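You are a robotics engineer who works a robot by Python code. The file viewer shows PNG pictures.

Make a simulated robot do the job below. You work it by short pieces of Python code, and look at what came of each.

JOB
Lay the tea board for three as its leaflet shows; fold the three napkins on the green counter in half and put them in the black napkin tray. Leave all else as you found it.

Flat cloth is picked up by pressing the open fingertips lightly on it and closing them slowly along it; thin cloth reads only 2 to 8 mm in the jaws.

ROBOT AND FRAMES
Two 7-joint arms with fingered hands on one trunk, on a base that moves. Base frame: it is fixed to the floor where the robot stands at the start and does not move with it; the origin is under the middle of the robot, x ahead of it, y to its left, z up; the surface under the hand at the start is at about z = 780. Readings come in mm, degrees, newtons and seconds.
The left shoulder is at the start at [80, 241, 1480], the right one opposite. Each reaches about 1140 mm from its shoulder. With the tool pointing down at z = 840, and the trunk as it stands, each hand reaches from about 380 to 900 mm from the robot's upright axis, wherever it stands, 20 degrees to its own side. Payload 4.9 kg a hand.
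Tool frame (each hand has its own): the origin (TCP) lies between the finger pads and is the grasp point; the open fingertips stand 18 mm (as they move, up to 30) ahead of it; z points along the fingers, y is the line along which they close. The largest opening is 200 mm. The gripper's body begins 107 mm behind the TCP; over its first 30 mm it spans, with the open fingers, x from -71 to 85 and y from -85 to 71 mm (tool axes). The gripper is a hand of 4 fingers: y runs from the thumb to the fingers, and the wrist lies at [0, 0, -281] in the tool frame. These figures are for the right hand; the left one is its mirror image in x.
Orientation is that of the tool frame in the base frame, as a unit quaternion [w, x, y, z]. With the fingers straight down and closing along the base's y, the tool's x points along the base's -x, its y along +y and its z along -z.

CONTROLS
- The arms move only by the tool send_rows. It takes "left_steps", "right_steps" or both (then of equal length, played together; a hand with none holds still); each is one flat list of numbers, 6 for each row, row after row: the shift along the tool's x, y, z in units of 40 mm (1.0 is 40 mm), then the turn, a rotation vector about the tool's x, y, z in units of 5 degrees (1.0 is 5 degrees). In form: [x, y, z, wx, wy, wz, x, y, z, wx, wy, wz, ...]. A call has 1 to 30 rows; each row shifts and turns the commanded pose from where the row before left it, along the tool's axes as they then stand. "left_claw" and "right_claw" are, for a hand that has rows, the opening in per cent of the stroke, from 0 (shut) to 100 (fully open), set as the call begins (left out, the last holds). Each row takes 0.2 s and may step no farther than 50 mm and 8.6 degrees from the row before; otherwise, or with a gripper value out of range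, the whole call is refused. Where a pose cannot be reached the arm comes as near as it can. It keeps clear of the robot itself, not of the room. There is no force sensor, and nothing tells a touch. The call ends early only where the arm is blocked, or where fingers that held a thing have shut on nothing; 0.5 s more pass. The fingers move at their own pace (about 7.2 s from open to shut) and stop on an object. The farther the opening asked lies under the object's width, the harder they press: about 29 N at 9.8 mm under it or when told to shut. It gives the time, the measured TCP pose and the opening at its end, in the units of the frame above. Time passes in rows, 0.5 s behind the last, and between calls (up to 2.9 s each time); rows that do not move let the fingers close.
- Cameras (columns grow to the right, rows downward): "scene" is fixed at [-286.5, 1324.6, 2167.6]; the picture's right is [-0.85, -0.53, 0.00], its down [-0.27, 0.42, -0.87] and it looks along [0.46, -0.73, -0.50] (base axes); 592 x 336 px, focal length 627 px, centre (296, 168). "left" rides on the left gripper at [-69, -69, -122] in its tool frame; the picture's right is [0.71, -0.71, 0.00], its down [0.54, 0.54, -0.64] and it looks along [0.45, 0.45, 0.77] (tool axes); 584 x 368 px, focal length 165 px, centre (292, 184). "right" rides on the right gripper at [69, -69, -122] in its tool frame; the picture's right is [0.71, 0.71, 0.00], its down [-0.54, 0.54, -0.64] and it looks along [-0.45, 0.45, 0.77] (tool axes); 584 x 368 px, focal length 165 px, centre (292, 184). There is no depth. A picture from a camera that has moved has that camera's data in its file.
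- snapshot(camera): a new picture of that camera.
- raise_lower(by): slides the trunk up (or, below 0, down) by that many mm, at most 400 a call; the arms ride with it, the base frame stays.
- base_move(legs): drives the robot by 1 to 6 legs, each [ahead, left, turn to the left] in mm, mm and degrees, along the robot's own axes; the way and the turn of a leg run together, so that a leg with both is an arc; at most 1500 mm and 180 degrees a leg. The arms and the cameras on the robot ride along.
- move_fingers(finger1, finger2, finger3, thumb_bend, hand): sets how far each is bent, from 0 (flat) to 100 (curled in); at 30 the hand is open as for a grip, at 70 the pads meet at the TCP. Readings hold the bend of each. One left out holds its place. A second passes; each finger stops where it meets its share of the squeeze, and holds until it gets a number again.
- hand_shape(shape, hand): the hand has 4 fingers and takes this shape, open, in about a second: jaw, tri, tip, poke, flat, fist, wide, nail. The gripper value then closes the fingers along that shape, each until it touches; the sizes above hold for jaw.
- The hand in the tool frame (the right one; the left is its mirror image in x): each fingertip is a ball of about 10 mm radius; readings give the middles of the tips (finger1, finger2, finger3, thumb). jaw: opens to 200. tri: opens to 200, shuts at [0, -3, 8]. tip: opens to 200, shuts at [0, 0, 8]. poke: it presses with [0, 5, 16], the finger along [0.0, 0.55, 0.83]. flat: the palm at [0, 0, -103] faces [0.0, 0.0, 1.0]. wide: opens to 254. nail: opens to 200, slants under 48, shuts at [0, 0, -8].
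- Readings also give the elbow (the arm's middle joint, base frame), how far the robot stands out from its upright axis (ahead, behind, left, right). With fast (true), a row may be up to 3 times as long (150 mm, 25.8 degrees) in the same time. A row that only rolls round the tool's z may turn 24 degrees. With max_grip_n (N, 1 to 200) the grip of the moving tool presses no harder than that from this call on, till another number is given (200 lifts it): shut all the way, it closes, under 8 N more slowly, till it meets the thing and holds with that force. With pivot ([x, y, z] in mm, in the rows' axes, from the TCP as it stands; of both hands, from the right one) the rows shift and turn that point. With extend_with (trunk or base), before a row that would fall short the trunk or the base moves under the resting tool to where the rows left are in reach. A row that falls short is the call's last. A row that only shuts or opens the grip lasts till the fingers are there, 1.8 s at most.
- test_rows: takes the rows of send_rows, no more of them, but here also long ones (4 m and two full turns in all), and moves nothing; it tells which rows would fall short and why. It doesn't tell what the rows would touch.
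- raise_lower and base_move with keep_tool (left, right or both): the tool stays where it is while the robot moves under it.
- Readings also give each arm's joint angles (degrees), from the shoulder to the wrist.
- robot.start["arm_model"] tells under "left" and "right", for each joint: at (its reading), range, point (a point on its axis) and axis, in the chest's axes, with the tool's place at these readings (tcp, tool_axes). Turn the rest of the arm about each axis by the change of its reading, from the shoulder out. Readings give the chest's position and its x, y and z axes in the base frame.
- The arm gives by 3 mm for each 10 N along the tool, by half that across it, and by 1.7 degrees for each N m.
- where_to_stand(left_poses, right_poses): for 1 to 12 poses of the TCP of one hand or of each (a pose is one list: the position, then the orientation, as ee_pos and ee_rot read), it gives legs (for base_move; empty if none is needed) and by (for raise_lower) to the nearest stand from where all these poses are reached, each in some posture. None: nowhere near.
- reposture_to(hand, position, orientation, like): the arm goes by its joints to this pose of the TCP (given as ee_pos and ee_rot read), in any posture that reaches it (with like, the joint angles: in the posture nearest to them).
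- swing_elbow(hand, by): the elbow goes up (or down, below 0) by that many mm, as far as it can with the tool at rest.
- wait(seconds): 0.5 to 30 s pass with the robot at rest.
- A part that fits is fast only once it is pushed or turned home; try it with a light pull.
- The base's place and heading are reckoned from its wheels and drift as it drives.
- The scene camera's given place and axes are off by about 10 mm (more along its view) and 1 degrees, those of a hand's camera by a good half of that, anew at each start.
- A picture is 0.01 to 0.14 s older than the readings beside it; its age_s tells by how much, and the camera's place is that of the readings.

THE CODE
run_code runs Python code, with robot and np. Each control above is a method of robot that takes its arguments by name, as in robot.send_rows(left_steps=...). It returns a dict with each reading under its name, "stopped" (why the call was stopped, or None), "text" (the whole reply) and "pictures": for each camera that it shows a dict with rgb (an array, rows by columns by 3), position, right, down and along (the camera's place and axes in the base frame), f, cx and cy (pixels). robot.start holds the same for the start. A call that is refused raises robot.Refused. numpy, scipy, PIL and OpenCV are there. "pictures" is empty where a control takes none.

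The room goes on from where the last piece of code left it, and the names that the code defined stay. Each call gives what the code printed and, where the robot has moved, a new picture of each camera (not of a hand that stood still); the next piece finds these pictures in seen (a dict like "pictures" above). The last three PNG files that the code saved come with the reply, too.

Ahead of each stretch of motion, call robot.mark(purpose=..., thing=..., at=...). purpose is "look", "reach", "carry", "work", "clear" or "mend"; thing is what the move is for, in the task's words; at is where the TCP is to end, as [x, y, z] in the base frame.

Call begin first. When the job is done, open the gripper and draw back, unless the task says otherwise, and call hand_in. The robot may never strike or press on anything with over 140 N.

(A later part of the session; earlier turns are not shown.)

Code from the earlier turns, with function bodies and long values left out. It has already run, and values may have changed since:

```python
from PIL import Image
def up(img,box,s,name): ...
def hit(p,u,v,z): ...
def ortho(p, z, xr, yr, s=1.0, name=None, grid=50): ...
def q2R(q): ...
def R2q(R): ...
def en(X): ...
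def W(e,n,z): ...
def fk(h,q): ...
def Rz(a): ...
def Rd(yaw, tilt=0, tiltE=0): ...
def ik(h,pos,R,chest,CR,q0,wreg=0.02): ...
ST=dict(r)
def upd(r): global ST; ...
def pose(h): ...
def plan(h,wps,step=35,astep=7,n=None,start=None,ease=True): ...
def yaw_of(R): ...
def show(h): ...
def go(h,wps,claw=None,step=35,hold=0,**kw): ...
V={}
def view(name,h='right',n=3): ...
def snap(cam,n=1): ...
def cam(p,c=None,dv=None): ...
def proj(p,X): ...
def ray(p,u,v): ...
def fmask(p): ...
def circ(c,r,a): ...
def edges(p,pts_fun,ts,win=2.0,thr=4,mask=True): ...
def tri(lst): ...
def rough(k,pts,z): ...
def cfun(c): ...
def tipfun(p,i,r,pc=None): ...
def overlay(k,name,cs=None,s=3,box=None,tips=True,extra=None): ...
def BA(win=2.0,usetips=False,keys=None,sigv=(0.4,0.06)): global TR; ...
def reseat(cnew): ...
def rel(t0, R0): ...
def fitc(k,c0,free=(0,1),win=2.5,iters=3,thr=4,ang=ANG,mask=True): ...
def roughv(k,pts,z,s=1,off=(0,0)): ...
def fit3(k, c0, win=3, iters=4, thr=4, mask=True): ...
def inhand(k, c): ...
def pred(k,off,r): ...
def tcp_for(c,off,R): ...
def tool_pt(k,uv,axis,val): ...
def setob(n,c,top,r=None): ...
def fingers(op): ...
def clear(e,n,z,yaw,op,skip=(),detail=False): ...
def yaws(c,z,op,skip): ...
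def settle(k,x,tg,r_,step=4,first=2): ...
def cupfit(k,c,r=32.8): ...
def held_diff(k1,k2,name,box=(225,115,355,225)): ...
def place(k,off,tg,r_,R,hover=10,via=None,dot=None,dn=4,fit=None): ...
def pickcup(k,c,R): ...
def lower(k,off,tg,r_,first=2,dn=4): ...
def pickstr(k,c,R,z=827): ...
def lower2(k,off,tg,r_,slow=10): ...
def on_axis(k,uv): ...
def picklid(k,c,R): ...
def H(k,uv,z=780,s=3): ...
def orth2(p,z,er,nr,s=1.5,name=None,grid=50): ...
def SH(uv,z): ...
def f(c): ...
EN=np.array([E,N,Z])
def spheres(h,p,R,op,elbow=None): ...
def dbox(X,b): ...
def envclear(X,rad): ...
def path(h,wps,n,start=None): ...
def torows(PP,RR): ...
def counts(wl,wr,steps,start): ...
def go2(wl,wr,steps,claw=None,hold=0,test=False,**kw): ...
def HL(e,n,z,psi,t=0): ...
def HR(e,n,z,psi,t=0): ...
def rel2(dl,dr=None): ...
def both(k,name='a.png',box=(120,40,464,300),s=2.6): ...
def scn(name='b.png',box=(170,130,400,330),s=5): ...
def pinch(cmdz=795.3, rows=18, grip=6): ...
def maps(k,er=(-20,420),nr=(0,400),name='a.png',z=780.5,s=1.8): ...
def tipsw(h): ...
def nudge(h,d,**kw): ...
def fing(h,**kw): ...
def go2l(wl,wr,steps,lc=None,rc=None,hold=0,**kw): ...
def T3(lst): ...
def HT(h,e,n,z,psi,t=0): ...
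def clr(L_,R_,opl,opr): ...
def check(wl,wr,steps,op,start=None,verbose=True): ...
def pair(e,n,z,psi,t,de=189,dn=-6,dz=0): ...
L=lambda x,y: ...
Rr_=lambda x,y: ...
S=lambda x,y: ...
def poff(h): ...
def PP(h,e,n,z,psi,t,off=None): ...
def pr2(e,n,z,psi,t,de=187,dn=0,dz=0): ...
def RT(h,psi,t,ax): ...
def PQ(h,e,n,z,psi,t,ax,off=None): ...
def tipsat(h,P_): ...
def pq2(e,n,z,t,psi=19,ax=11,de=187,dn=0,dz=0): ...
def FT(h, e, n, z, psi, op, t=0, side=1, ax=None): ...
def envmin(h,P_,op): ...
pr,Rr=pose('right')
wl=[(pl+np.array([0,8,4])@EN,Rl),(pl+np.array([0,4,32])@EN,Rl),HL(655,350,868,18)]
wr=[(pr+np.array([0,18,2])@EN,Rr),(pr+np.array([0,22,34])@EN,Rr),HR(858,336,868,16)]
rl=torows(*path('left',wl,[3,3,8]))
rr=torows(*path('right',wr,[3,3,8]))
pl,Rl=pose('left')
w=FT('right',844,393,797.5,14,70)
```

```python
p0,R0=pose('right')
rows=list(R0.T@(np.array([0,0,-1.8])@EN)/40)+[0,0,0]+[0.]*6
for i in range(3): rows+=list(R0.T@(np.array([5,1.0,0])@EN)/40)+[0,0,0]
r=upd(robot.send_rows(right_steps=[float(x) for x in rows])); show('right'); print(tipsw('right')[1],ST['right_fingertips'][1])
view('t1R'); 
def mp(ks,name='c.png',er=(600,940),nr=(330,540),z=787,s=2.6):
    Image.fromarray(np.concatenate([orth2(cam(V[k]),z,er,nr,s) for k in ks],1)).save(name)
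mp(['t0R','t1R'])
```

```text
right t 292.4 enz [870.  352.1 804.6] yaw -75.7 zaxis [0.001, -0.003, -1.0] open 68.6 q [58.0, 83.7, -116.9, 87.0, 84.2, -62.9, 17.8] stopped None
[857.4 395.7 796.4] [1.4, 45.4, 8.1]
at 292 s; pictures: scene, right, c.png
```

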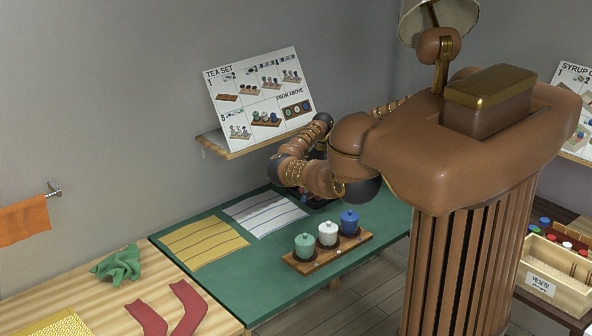

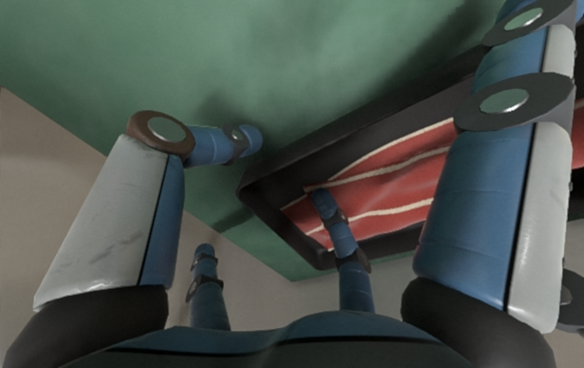

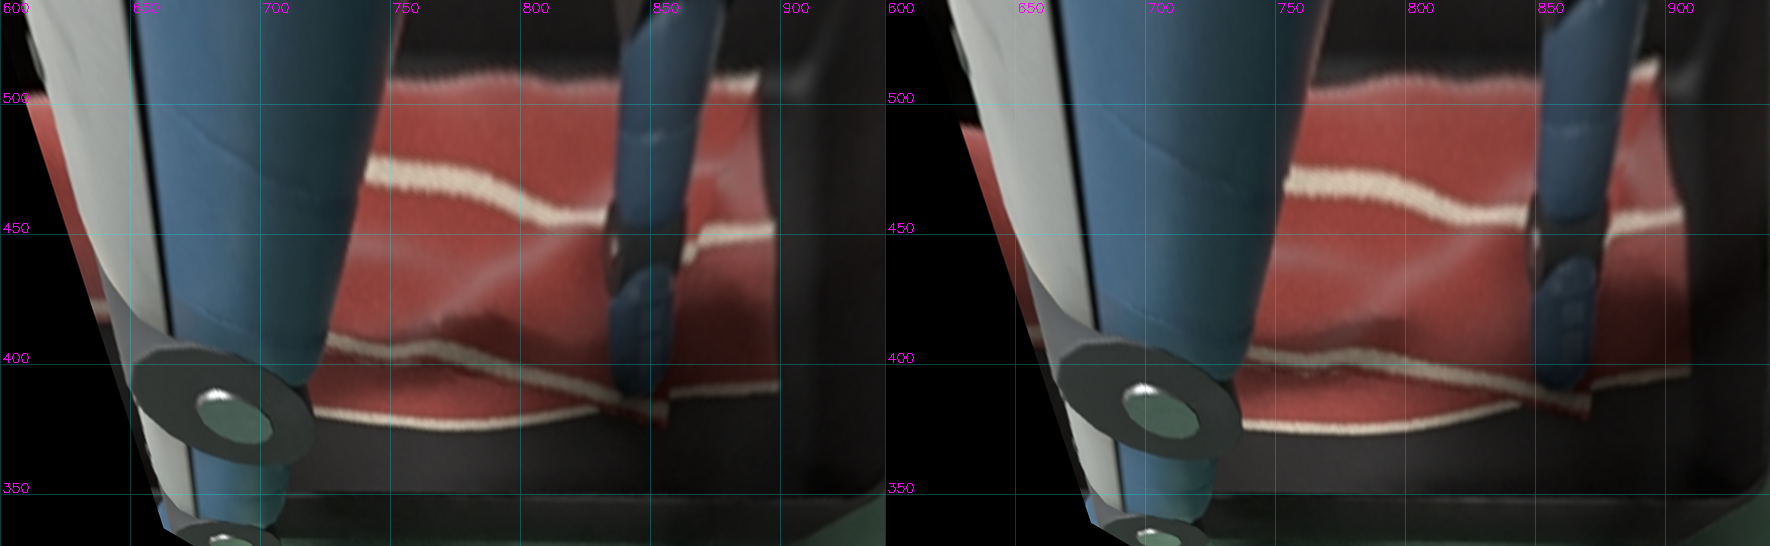

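```python
view('t1L','left',6); mp(['t0L','t1L'])
pr=pose('right')
for a in (5,10,15,20,25):
    L_=FT('left',680,385,794,a,70); print(a,round(clr(L_,pr,70,70)[0]),envmin('left',L_,70),en(L_[0]))
```

```text
5 -15 {'trN': 1} [683.9 340.2 802. ]
10 -7 {} [687.8 340.7 802. ]
15 0 {} [691.6 341.5 802. ]
20 5 {} [695.4 342.7 802. ]
25 1 {} [699.  344.2 802. ]
at 292 s; pictures: c.png
```

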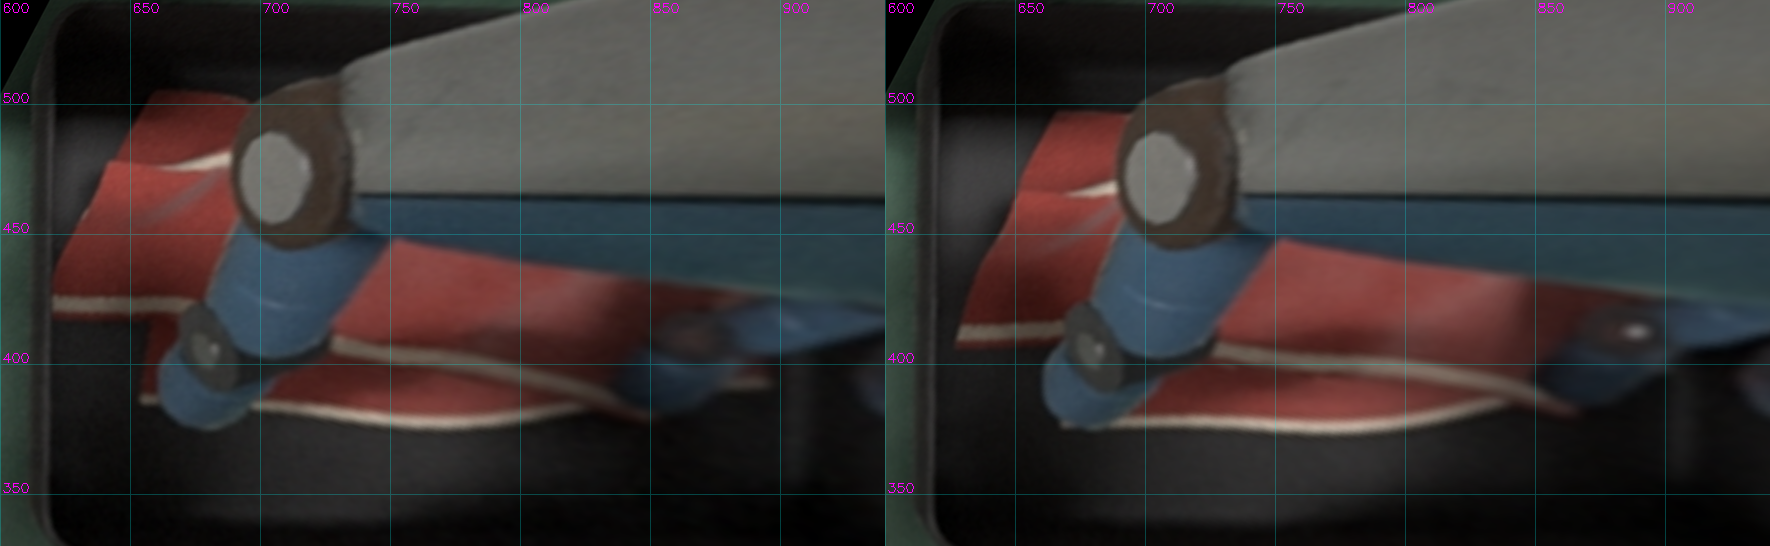

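```python
w1=FT('left',674,389,818,19,70); w2=FT('left',677,388,792,19,70)
check([w1,w2],[pr,pr],[20,7],(70,70))
go('left',[(w1[0],w1[1],20),(w2[0],w2[1],7)])
print(tipsw('left'),ST['left_fingertips'][3],en(w2[0]))
view('t2L','left'); view('t2R'); mp(['t2L','t2R'])
```

```text
rows [3, 4] {('left', 'shelf'): (21.4, 0), ('right', 'trN'): (11.0, 0), ('left', 'trN'): (21.9, 4)} hands [26, 23, 17, 8, 7, 7, 8, 8] {'left': [-18.0, 64.0, -75.0, 45.0, 61.0, -82.0, -99.0], 'right': [58.0, 83.0, -117.0, 86.0, 85.0, -63.0, 17.0]}
left t 294.2 enz [692.2 345.9 802.4] yaw 108.5 zaxis [0.002, 0.008, -1.0] open 70.6 q [-16.5, 63.7, -75.9, 48.4, 60.8, -81.9, -98.1] stopped None
[[553.9 298.7 814.7]
 [706.5 304.1 793.7]
 [829.3 392.  814.8]
 [678.7 387.8 796.2]] [0.5, -44.0, 6.5] [691.7 345.5 800. ]
at 294 s; pictures: scene, left, c.png
```

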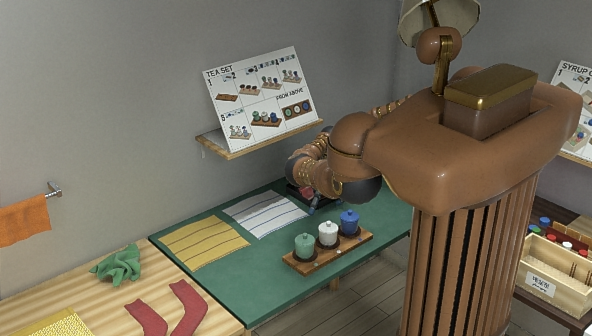

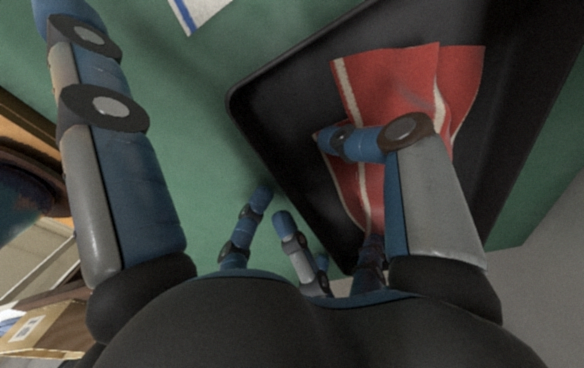

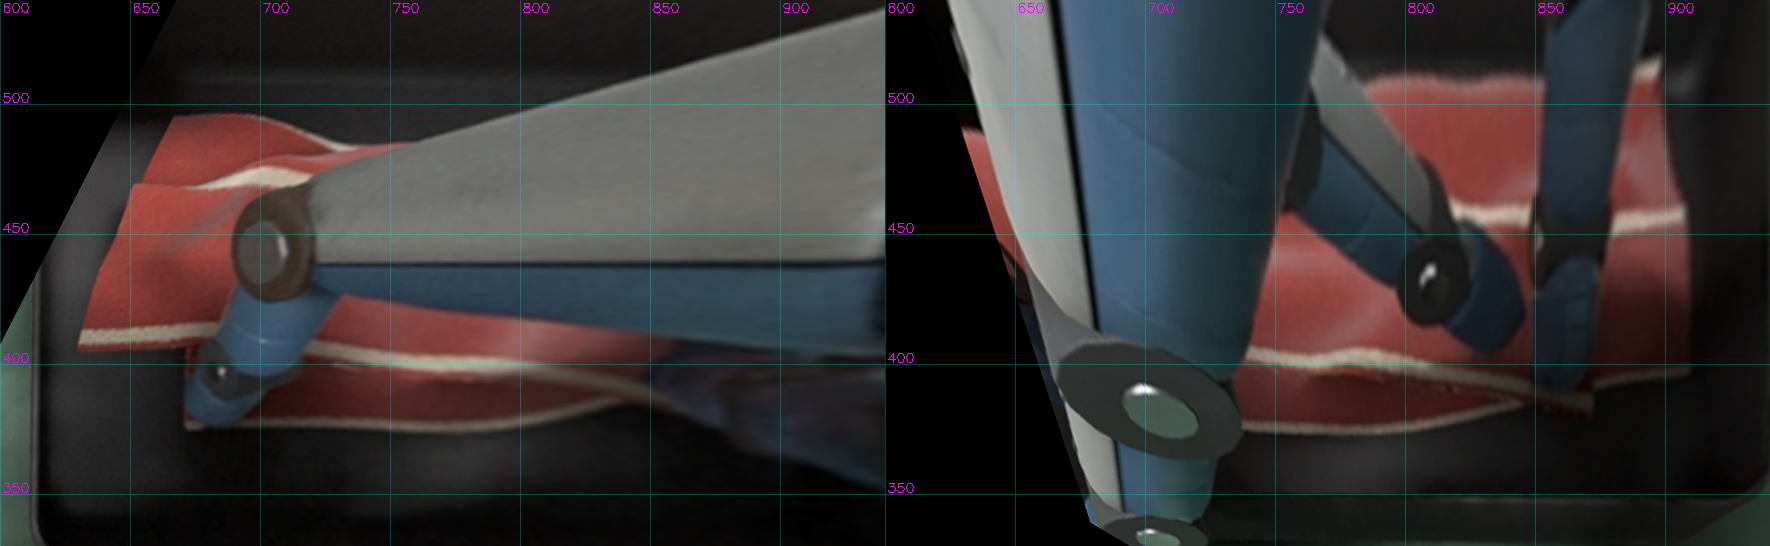

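```python
def rows_d(h,ds):
    p0,R0=pose(h); out=[]
    for d in ds: out+=list(R0.T@(np.array(d,float)@EN)/40)+[0,0,0]
    return [float(x) for x in out]
r=upd(robot.send_rows(left_steps=rows_d('left',[(-2,0,0)]*6),right_steps=rows_d('right',[(4.3,0.3,0)]*6))); show('left'); show('right'); print(tipsw('left')[3],tipsw('right')[1])
view('t3L','left'); view('t3R'); mp(['t3L','t3R'])
```

```text
left t 295.8 enz [682.5 345.1 802.9] yaw 108.5 zaxis [0.004, 0.007, -1.0] open 68.6 q [-14.5, 63.1, -76.2, 51.2, 60.3, -82.6, -97.5] stopped None
right t 295.8 enz [895.3 353.7 804.4] yaw -75.7 zaxis [0.001, -0.003, -1.0] open 69.4 q [59.0, 83.7, -117.0, 84.8, 85.3, -62.6, 14.4] stopped None
[668.3 387.5 795.3] [885.  397.2 796.7]
at 296 s; pictures: scene, right, left, c.png
```

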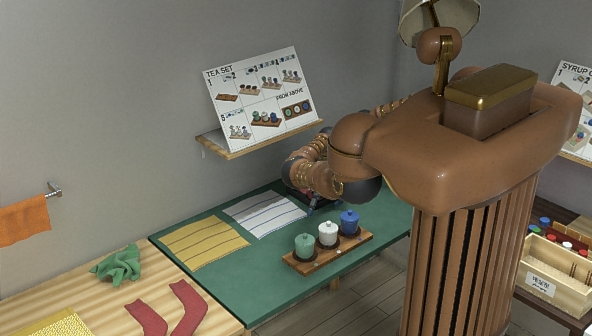

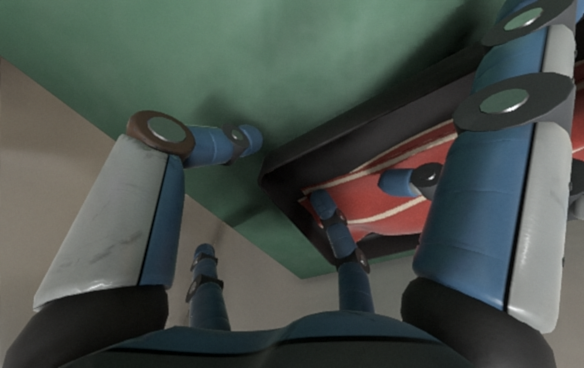

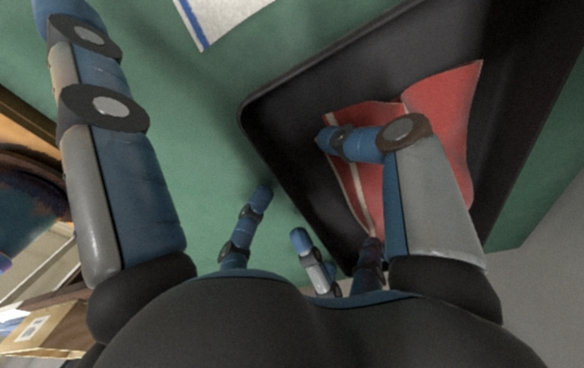

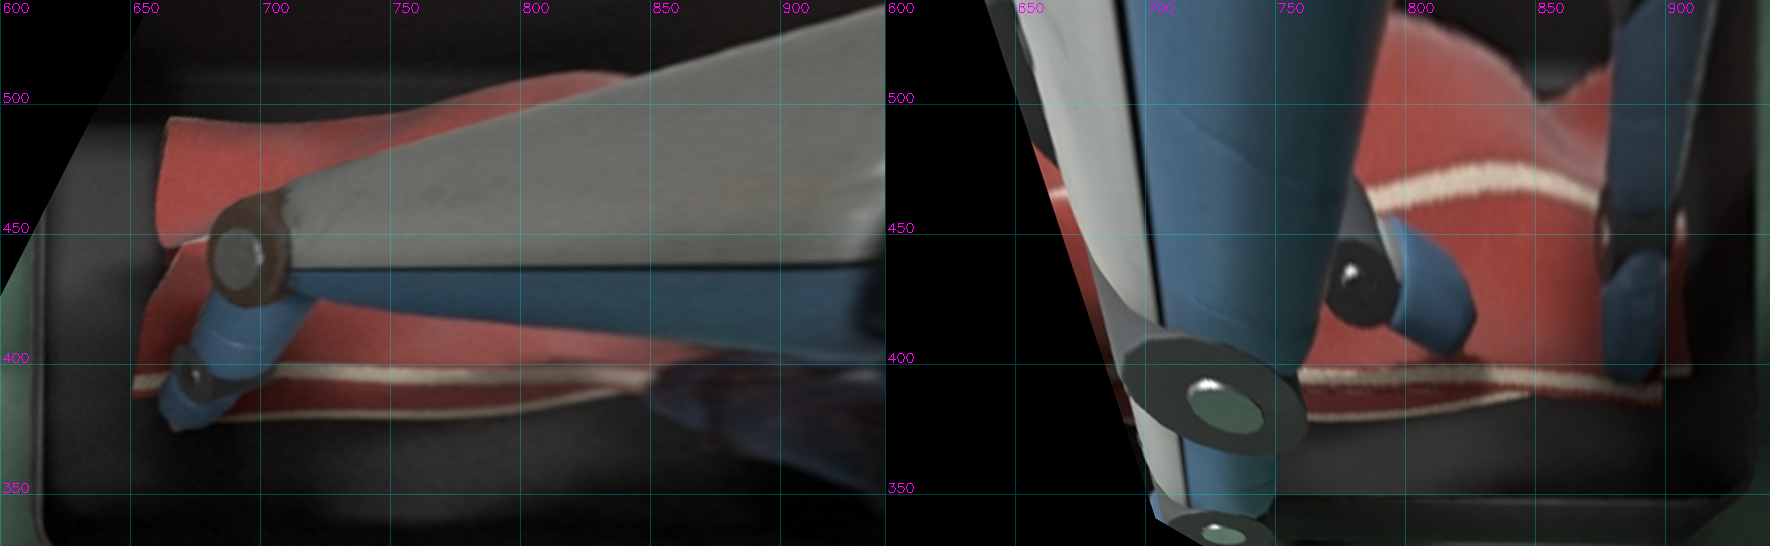

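```python
robot.mark(purpose='clear',thing='red napkin',at=[float(x) for x in W(620,335,880)])
pl,Rl=pose('left'); pr,Rr=pose('right')
wl=[(pl+np.array([0,0,35])@EN,Rl),HL(620,340,885,19)]; wr=[(pr+np.array([0,0,35])@EN,Rr),HR(825,340,885,19)]
check(wl,wr,[12,22],(70,70))
go2(wl,wr,[12,22],claw=24)
both('t4','a.png',box=(160,0,524,300),s=2.4); mp(['t4L','t4R'],z=790)
```

```text
rows [3, 4] {('left', 'trN'): (23.1, 1), ('right', 'trN'): (9.5, 0), ('right', 'trR'): (16.2, 0)} hands [17, 17, 17, 17, 21, 25, 27, 25] {'left': [-3.0, 65.0, -76.0, 69.0, 62.0, -93.0, -93.0], 'right': [58.0, 90.0, -113.0, 96.0, 87.0, -67.0, 20.0]}
left t 298.5 enz [617.5 340.2 882.3] yaw 108.9 zaxis [-0.0, -0.004, -1.0] open 47.2 q [-2.0, 64.6, -77.2, 70.7, 61.9, -92.6, -92.2] stopped None
right t 298.5 enz [824.3 340.6 884.2] yaw -71.3 zaxis [0.001, -0.003, -1.0] open 48.8 q [58.2, 90.0, -113.4, 97.0, 86.8, -66.8, 21.0] stopped None
at 299 s; pictures: scene, right, left, a.png, c.png
```

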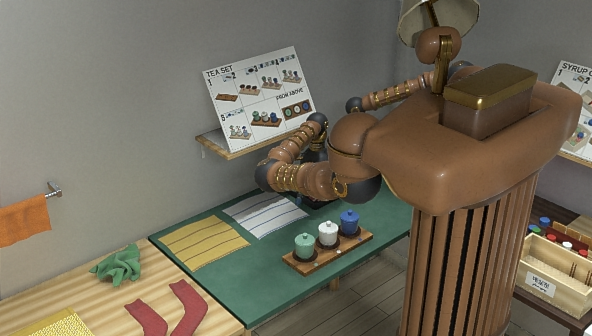

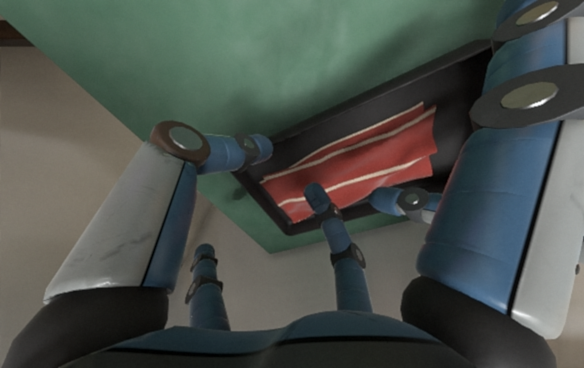

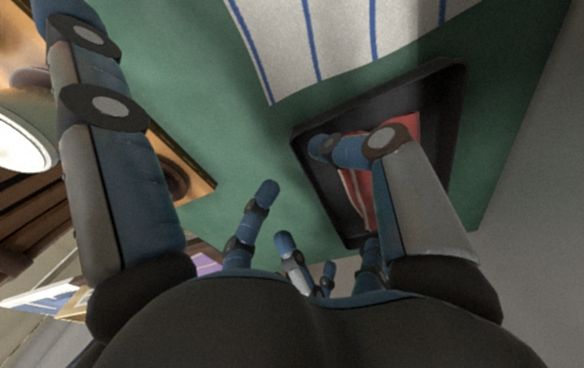

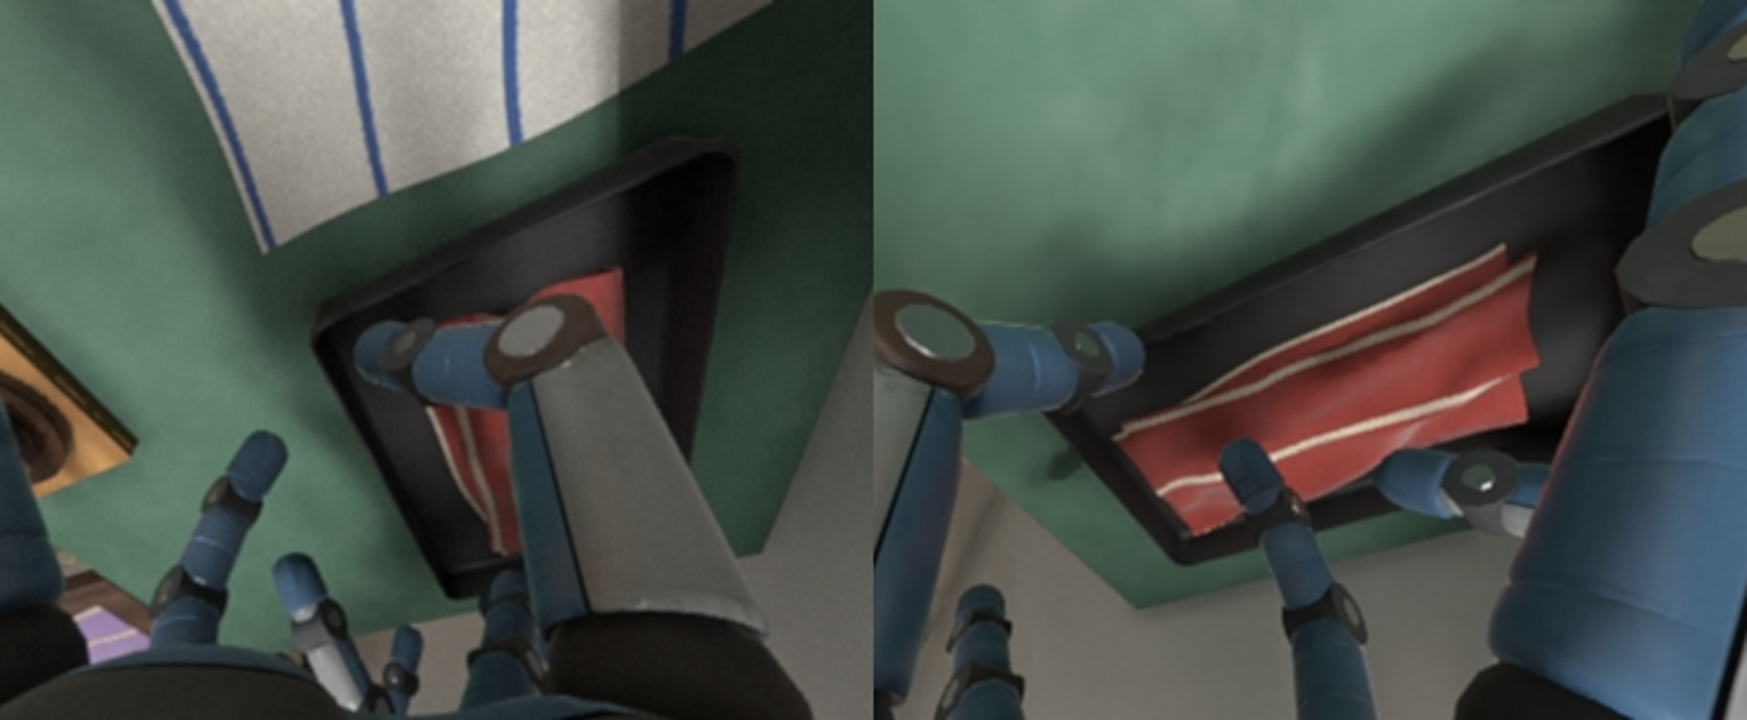

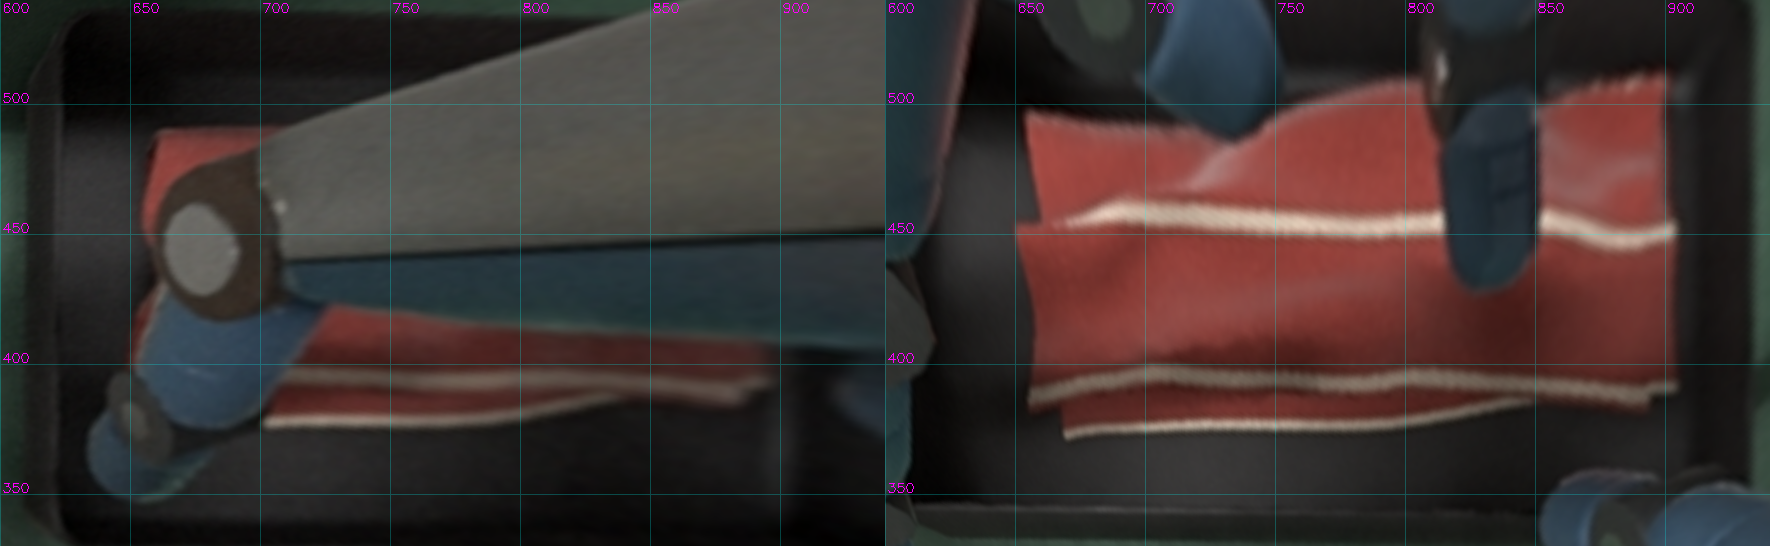

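```python
p=snap('scene',8); p['h']='scene'; V['t4S']=p
orth2(cam(p),782,(-260,660),(120,640),1.8,'a.png')
P=[(HL(330,338,880,19),HR(530,338,880,19)),(HL(90,356,850,19),HR(282,353,850,19)),(HL(72,365,815,19),HR(262,360,815,19)),(HL(72,365,798.4,19),HR(262,360,798.4,19))]
wl=[a for a,b in P]; wr=[b for a,b in P]; stp=[40,36,16,6]
check(wl,wr,stp,20)
check([HL(95,267,798.4,19)],[HR(285,262,798.4,19)],[10],20,start={'left':wl[-1],'right':wr[-1]})
```

```text
rows [8, 7, 3, 3] {('right', 'shelf'): (12.1, 19), ('left', 'sock'): (8.9, 21)} hands [30, 29, 28, 28, 27, 26, 25, 25, 24, 23, 22, 21, 20, 19, 18, 16, 16, 15, 15, 15, 15, 15] {'left': [56.0, 59.0, -91.0, 87.0, 59.0, -87.0, -130.0], 'right': [-3.0, 76.0, -106.0, 61.0, 85.0, -69.0, 49.0]}
rows [11] {('left', 'sock'): (8.9, 11), ('right', 'shelf'): (13.1, 0)} hands [15, 15, 15, 15, 15, 15, 15, 15, 15, 15, 15, 15] {'left': [67.0, 59.0, -101.0, 105.0, 58.0, -88.0, -120.0], 'right': [4.0, 79.0, -113.0, 84.0, 80.0, -67.0, 66.0]}
at 299 s; pictures: a.png
```

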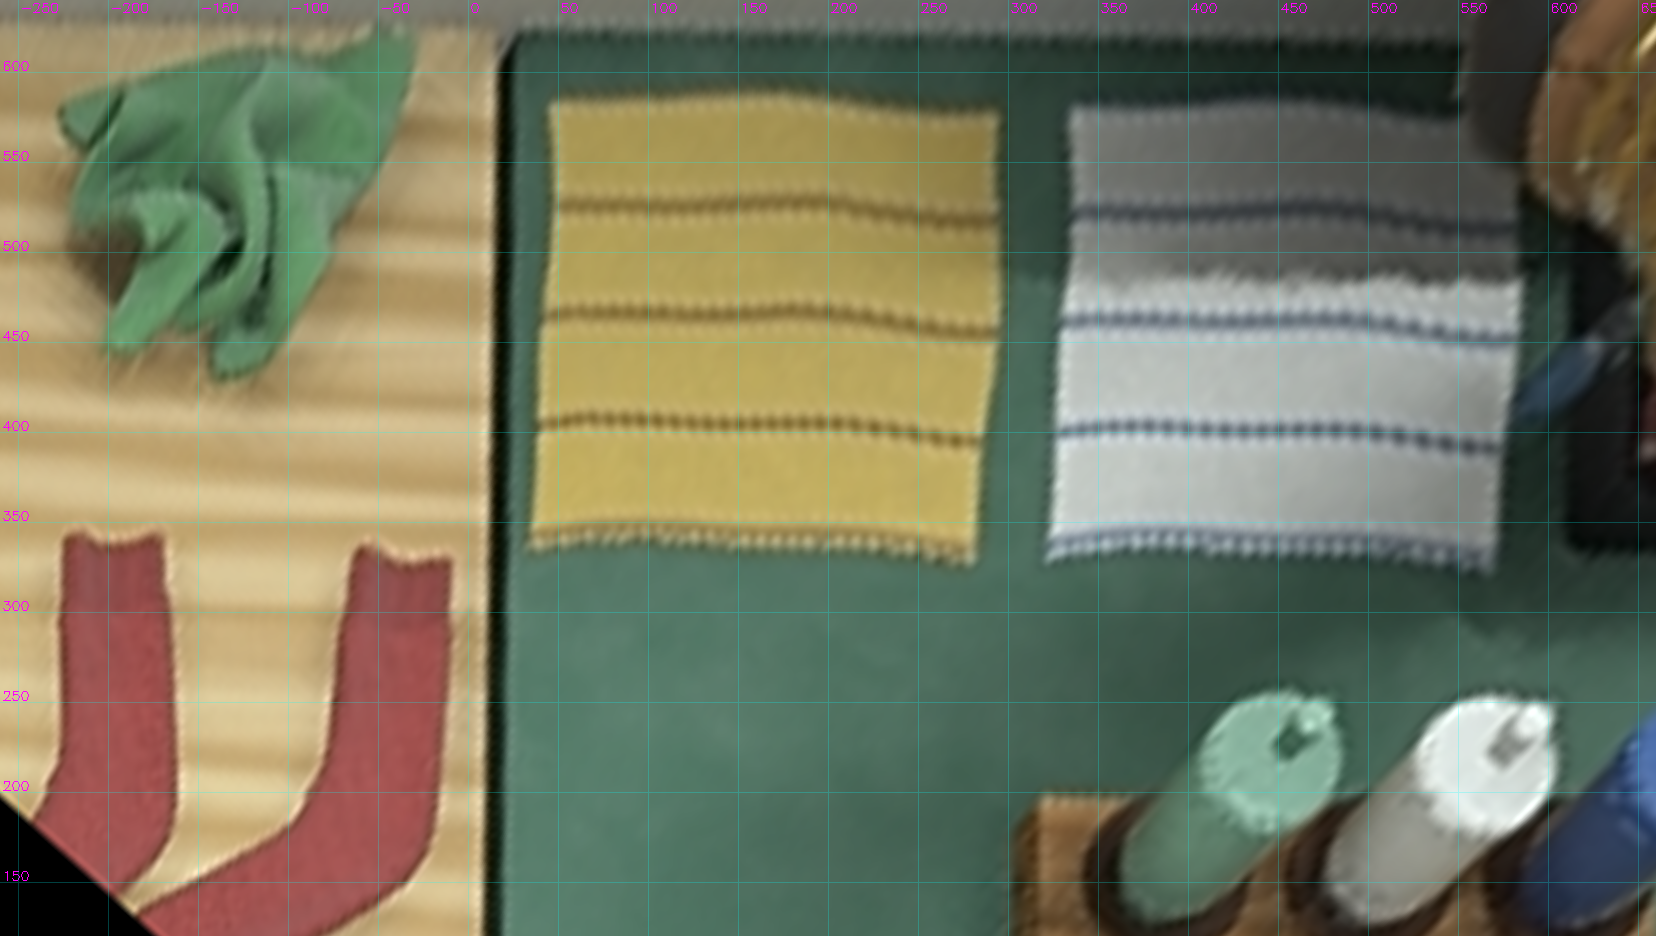

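```python
robot.mark(purpose='reach',thing='yellow napkin',at=[float(x) for x in wl[-1][0]])
print(go2(wl,wr,stp,test=True)[:60])
go2(wl,wr,stp,claw=10)
print(tipsw('left')[1::2],tipsw('right')[1::2]); print(ST['left_fingertips'][1::2],ST['right_fingertips'][1::2])
both('y0','a.png'); 
```

```text
every row is in reach
left fingertips at the last pose, as n
left t 303.9 enz [ 70.1 361.4 799.6] yaw 109.4 zaxis [0.001, -0.003, -1.0] open 21.1 q [57.4, 58.6, -90.6, 88.1, 58.5, -88.3, -129.6] stopped None
right t 303.9 enz [262.4 359.6 800.1] yaw -71.0 zaxis [-0.001, 0.003, -1.0] open 21.1 q [-2.8, 76.5, -106.6, 63.0, 84.7, -69.0, 50.0] stopped None
[[ 75.9 344.  791.5]
 [ 63.2 379.7 791.9]] [[255.9 378.3 792.2]
 [268.7 340.4 792.3]]
[[-0.3, 18.3, 8.2], [-0.4, -19.6, 7.6]] [[0.1, 19.8, 8.0], [0.3, -20.2, 7.7]]
at 304 s; pictures: scene, right, left, a.png
```

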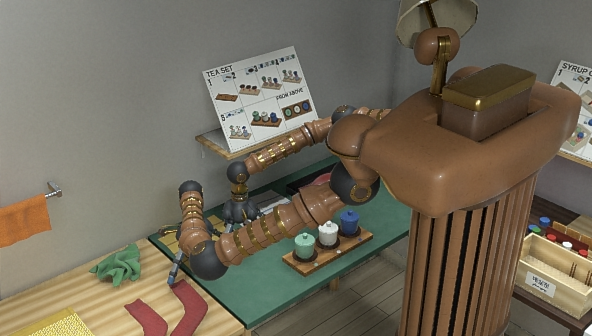

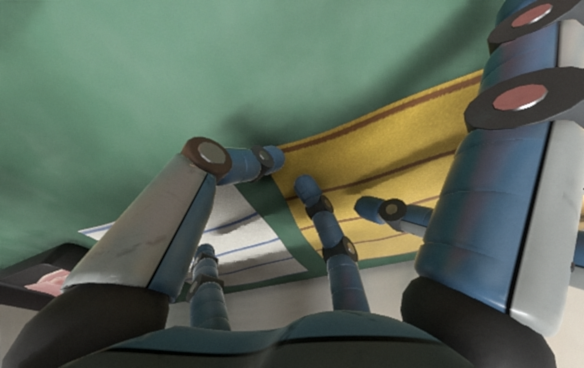

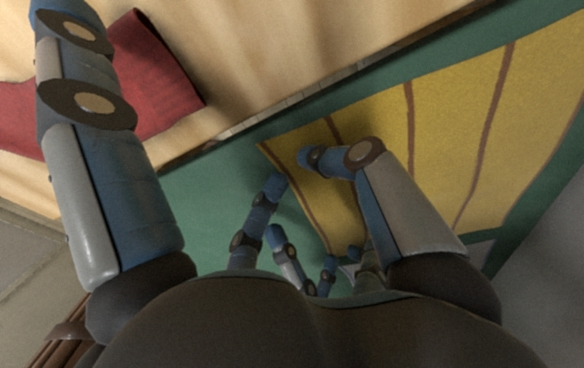

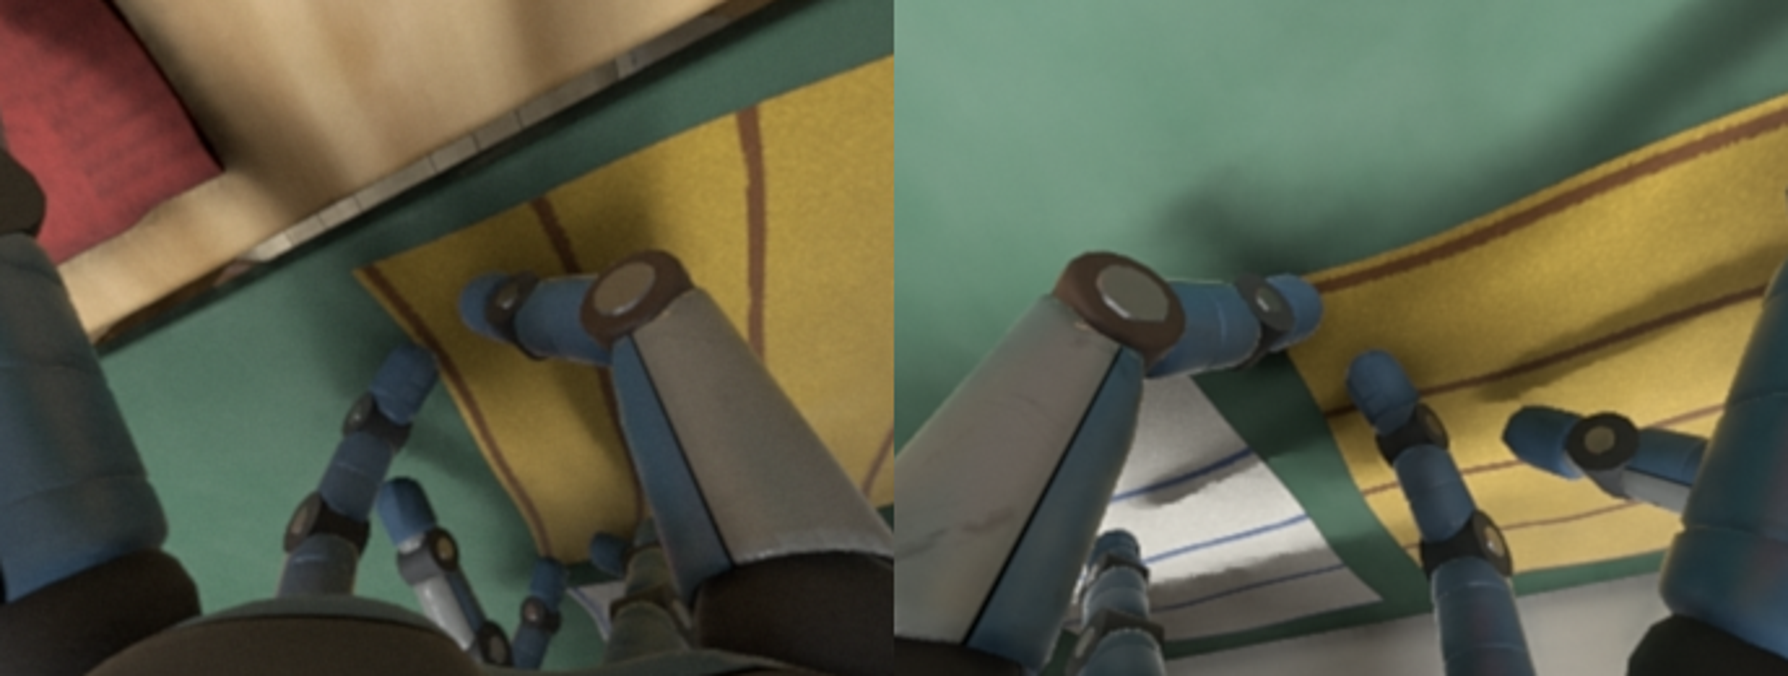

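```python
robot.mark(purpose='work',thing='yellow napkin',at=[float(x) for x in W(88,263,799)])
ds=[(0,0,-0.7)]+[(1.5,-8,0)]*3
r=upd(robot.send_rows(left_steps=rows_d('left',ds),right_steps=rows_d('right',ds))); show('left'); show('right'); print(tipsw('left')[1::2],tipsw('right')[1::2])
both('y1','a.png')
```

```text
left t 305.2 enz [ 73.3 339.5 800. ] yaw 109.5 zaxis [-0.004, 0.006, -1.0] open 19.1 q [60.4, 58.2, -92.8, 92.7, 57.6, -88.6, -127.4] stopped None
right t 305.2 enz [267.3 335.6 799.8] yaw -71.0 zaxis [-0.002, 0.005, -1.0] open 21.1 q [-0.5, 76.6, -107.4, 69.3, 82.5, -68.9, 54.5] stopped None
[[ 79.9 320.8 791.9]
 [ 66.3 357.9 792.5]] [[259.8 355.  791.8]
 [273.5 316.5 792. ]]
at 306 s; pictures: scene, right, left, a.png
```

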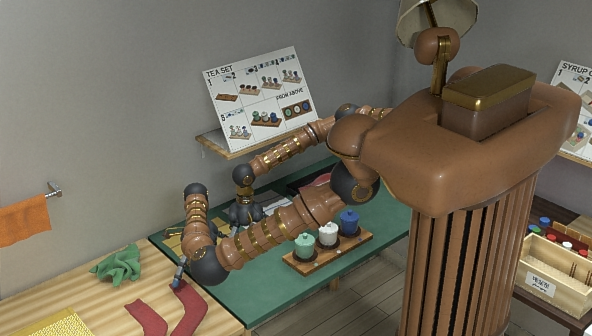

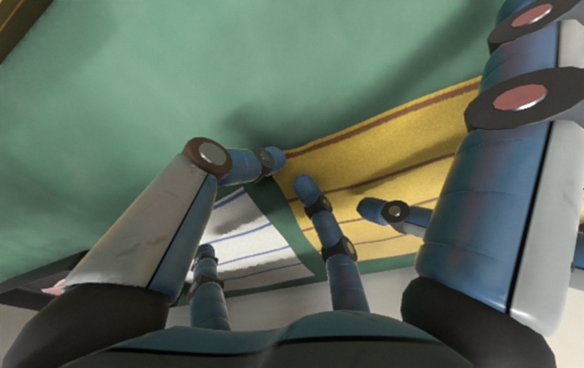

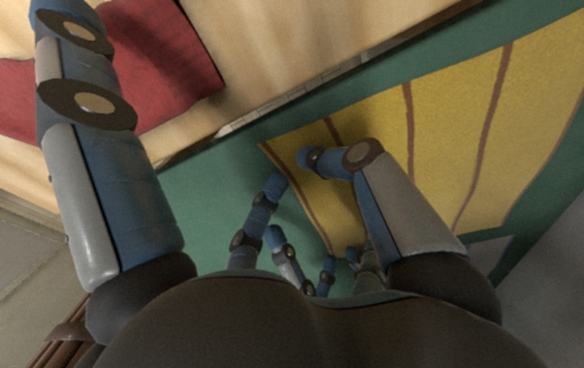

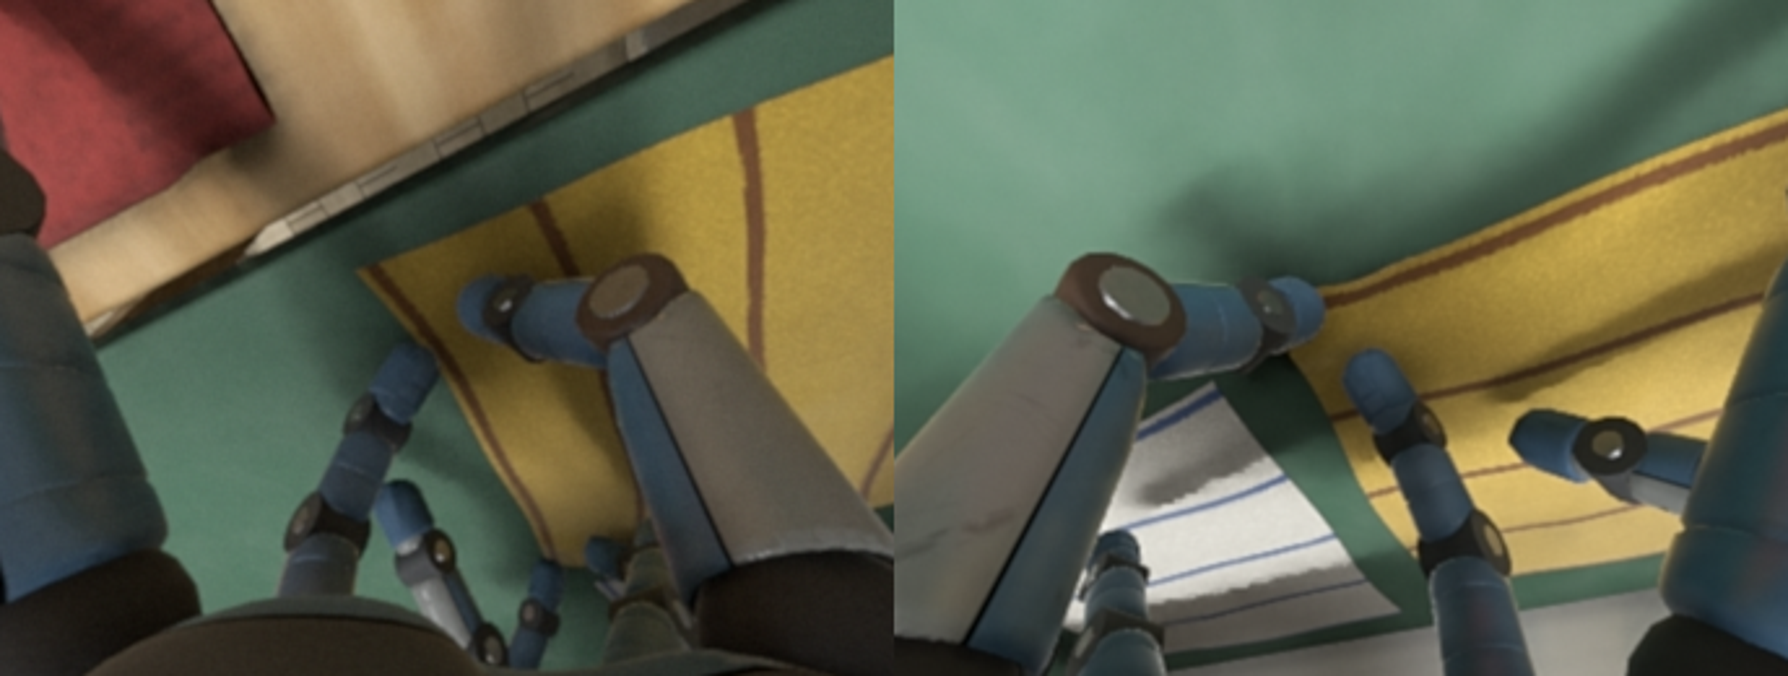

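```python
ds=[(1.6,-9.75,0)]*8; dr=[(1.6,-9.75,-0.4)]+ds[1:]
r=upd(robot.send_rows(left_steps=rows_d('left',ds),right_steps=rows_d('right',dr))); show('left'); show('right')
both('y2','b.png')
wl=[HL(86,268,822,19),HL(86,310,828,10),HL(87,358,822,0)]; wr=[HR(281,264,822,19),HR(284,306,830,28),HR(286,352,826,36)]
check(wl,wr,[12,14,14],(76,76))
```

```text
left t 307.7 enz [ 86.9 260.4 799.6] yaw 109.4 zaxis [0.0, 0.0, -1.0] open 19.5 q [69.7, 55.8, -98.8, 106.0, 54.7, -91.8, -122.4] stopped None
right t 307.7 enz [279.9 257.9 800.3] yaw -71.0 zaxis [-0.002, 0.005, -1.0] open 19.9 q [3.8, 78.0, -110.9, 85.1, 78.4, -68.2, 67.1] stopped None
rows [2, 4, 4] {('left', 'sock'): (10.1, 0), ('right', 'board'): (6.3, 0), ('right', 'shelf'): (20.0, 10)} hands [12, 13, 14, 12, 12, 12, 13, 14, 16, 19, 22] {'left': [56.0, 62.0, -93.0, 90.0, 62.0, -88.0, -145.0], 'right': [2.0, 79.0, -108.0, 70.0, 85.0, -70.0, 35.0]}
at 308 s; pictures: scene, right, left, b.png
```

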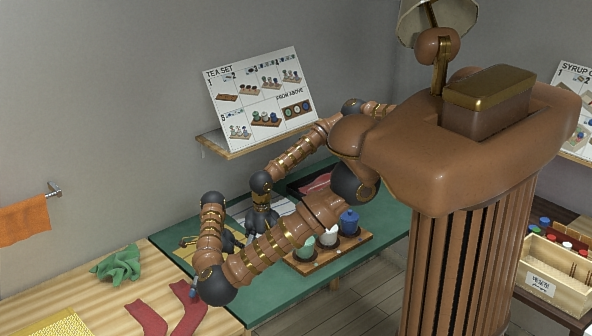

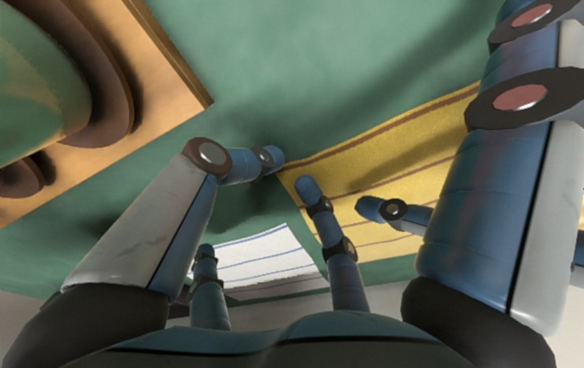

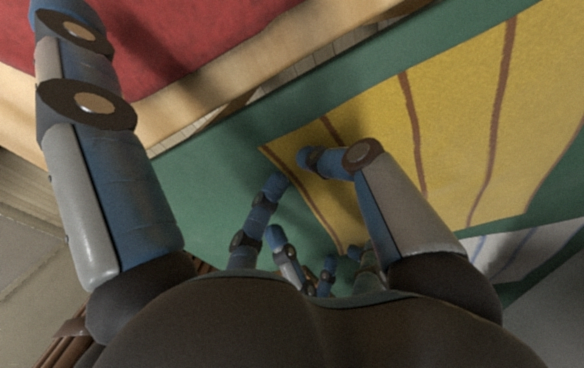

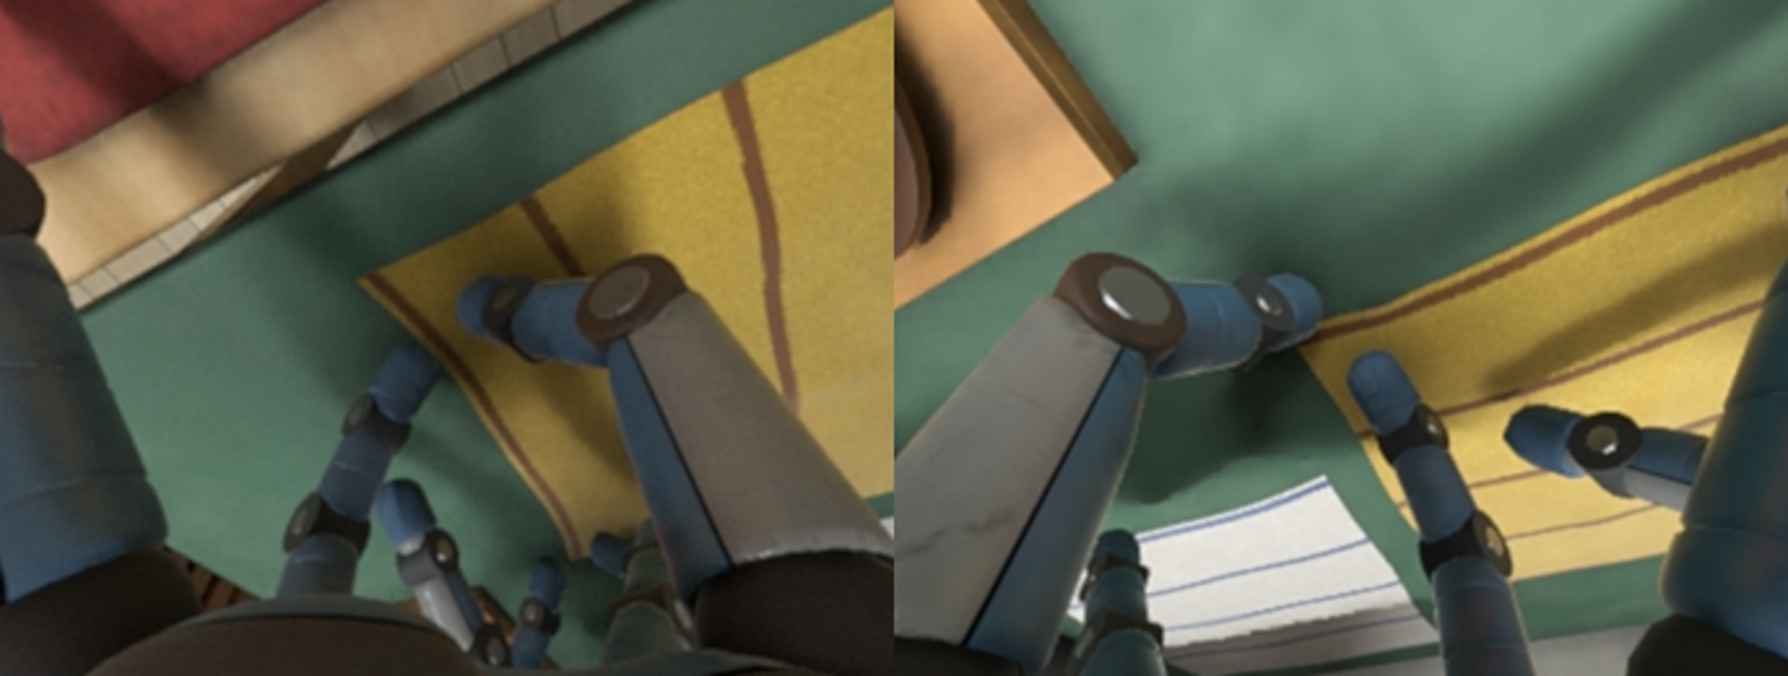

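```python
mp(['y2L','y2R'],er=(10,360),nr=(200,520),z=781,s=2.5)
```

```text
at 308 s; pictures: c.png
```

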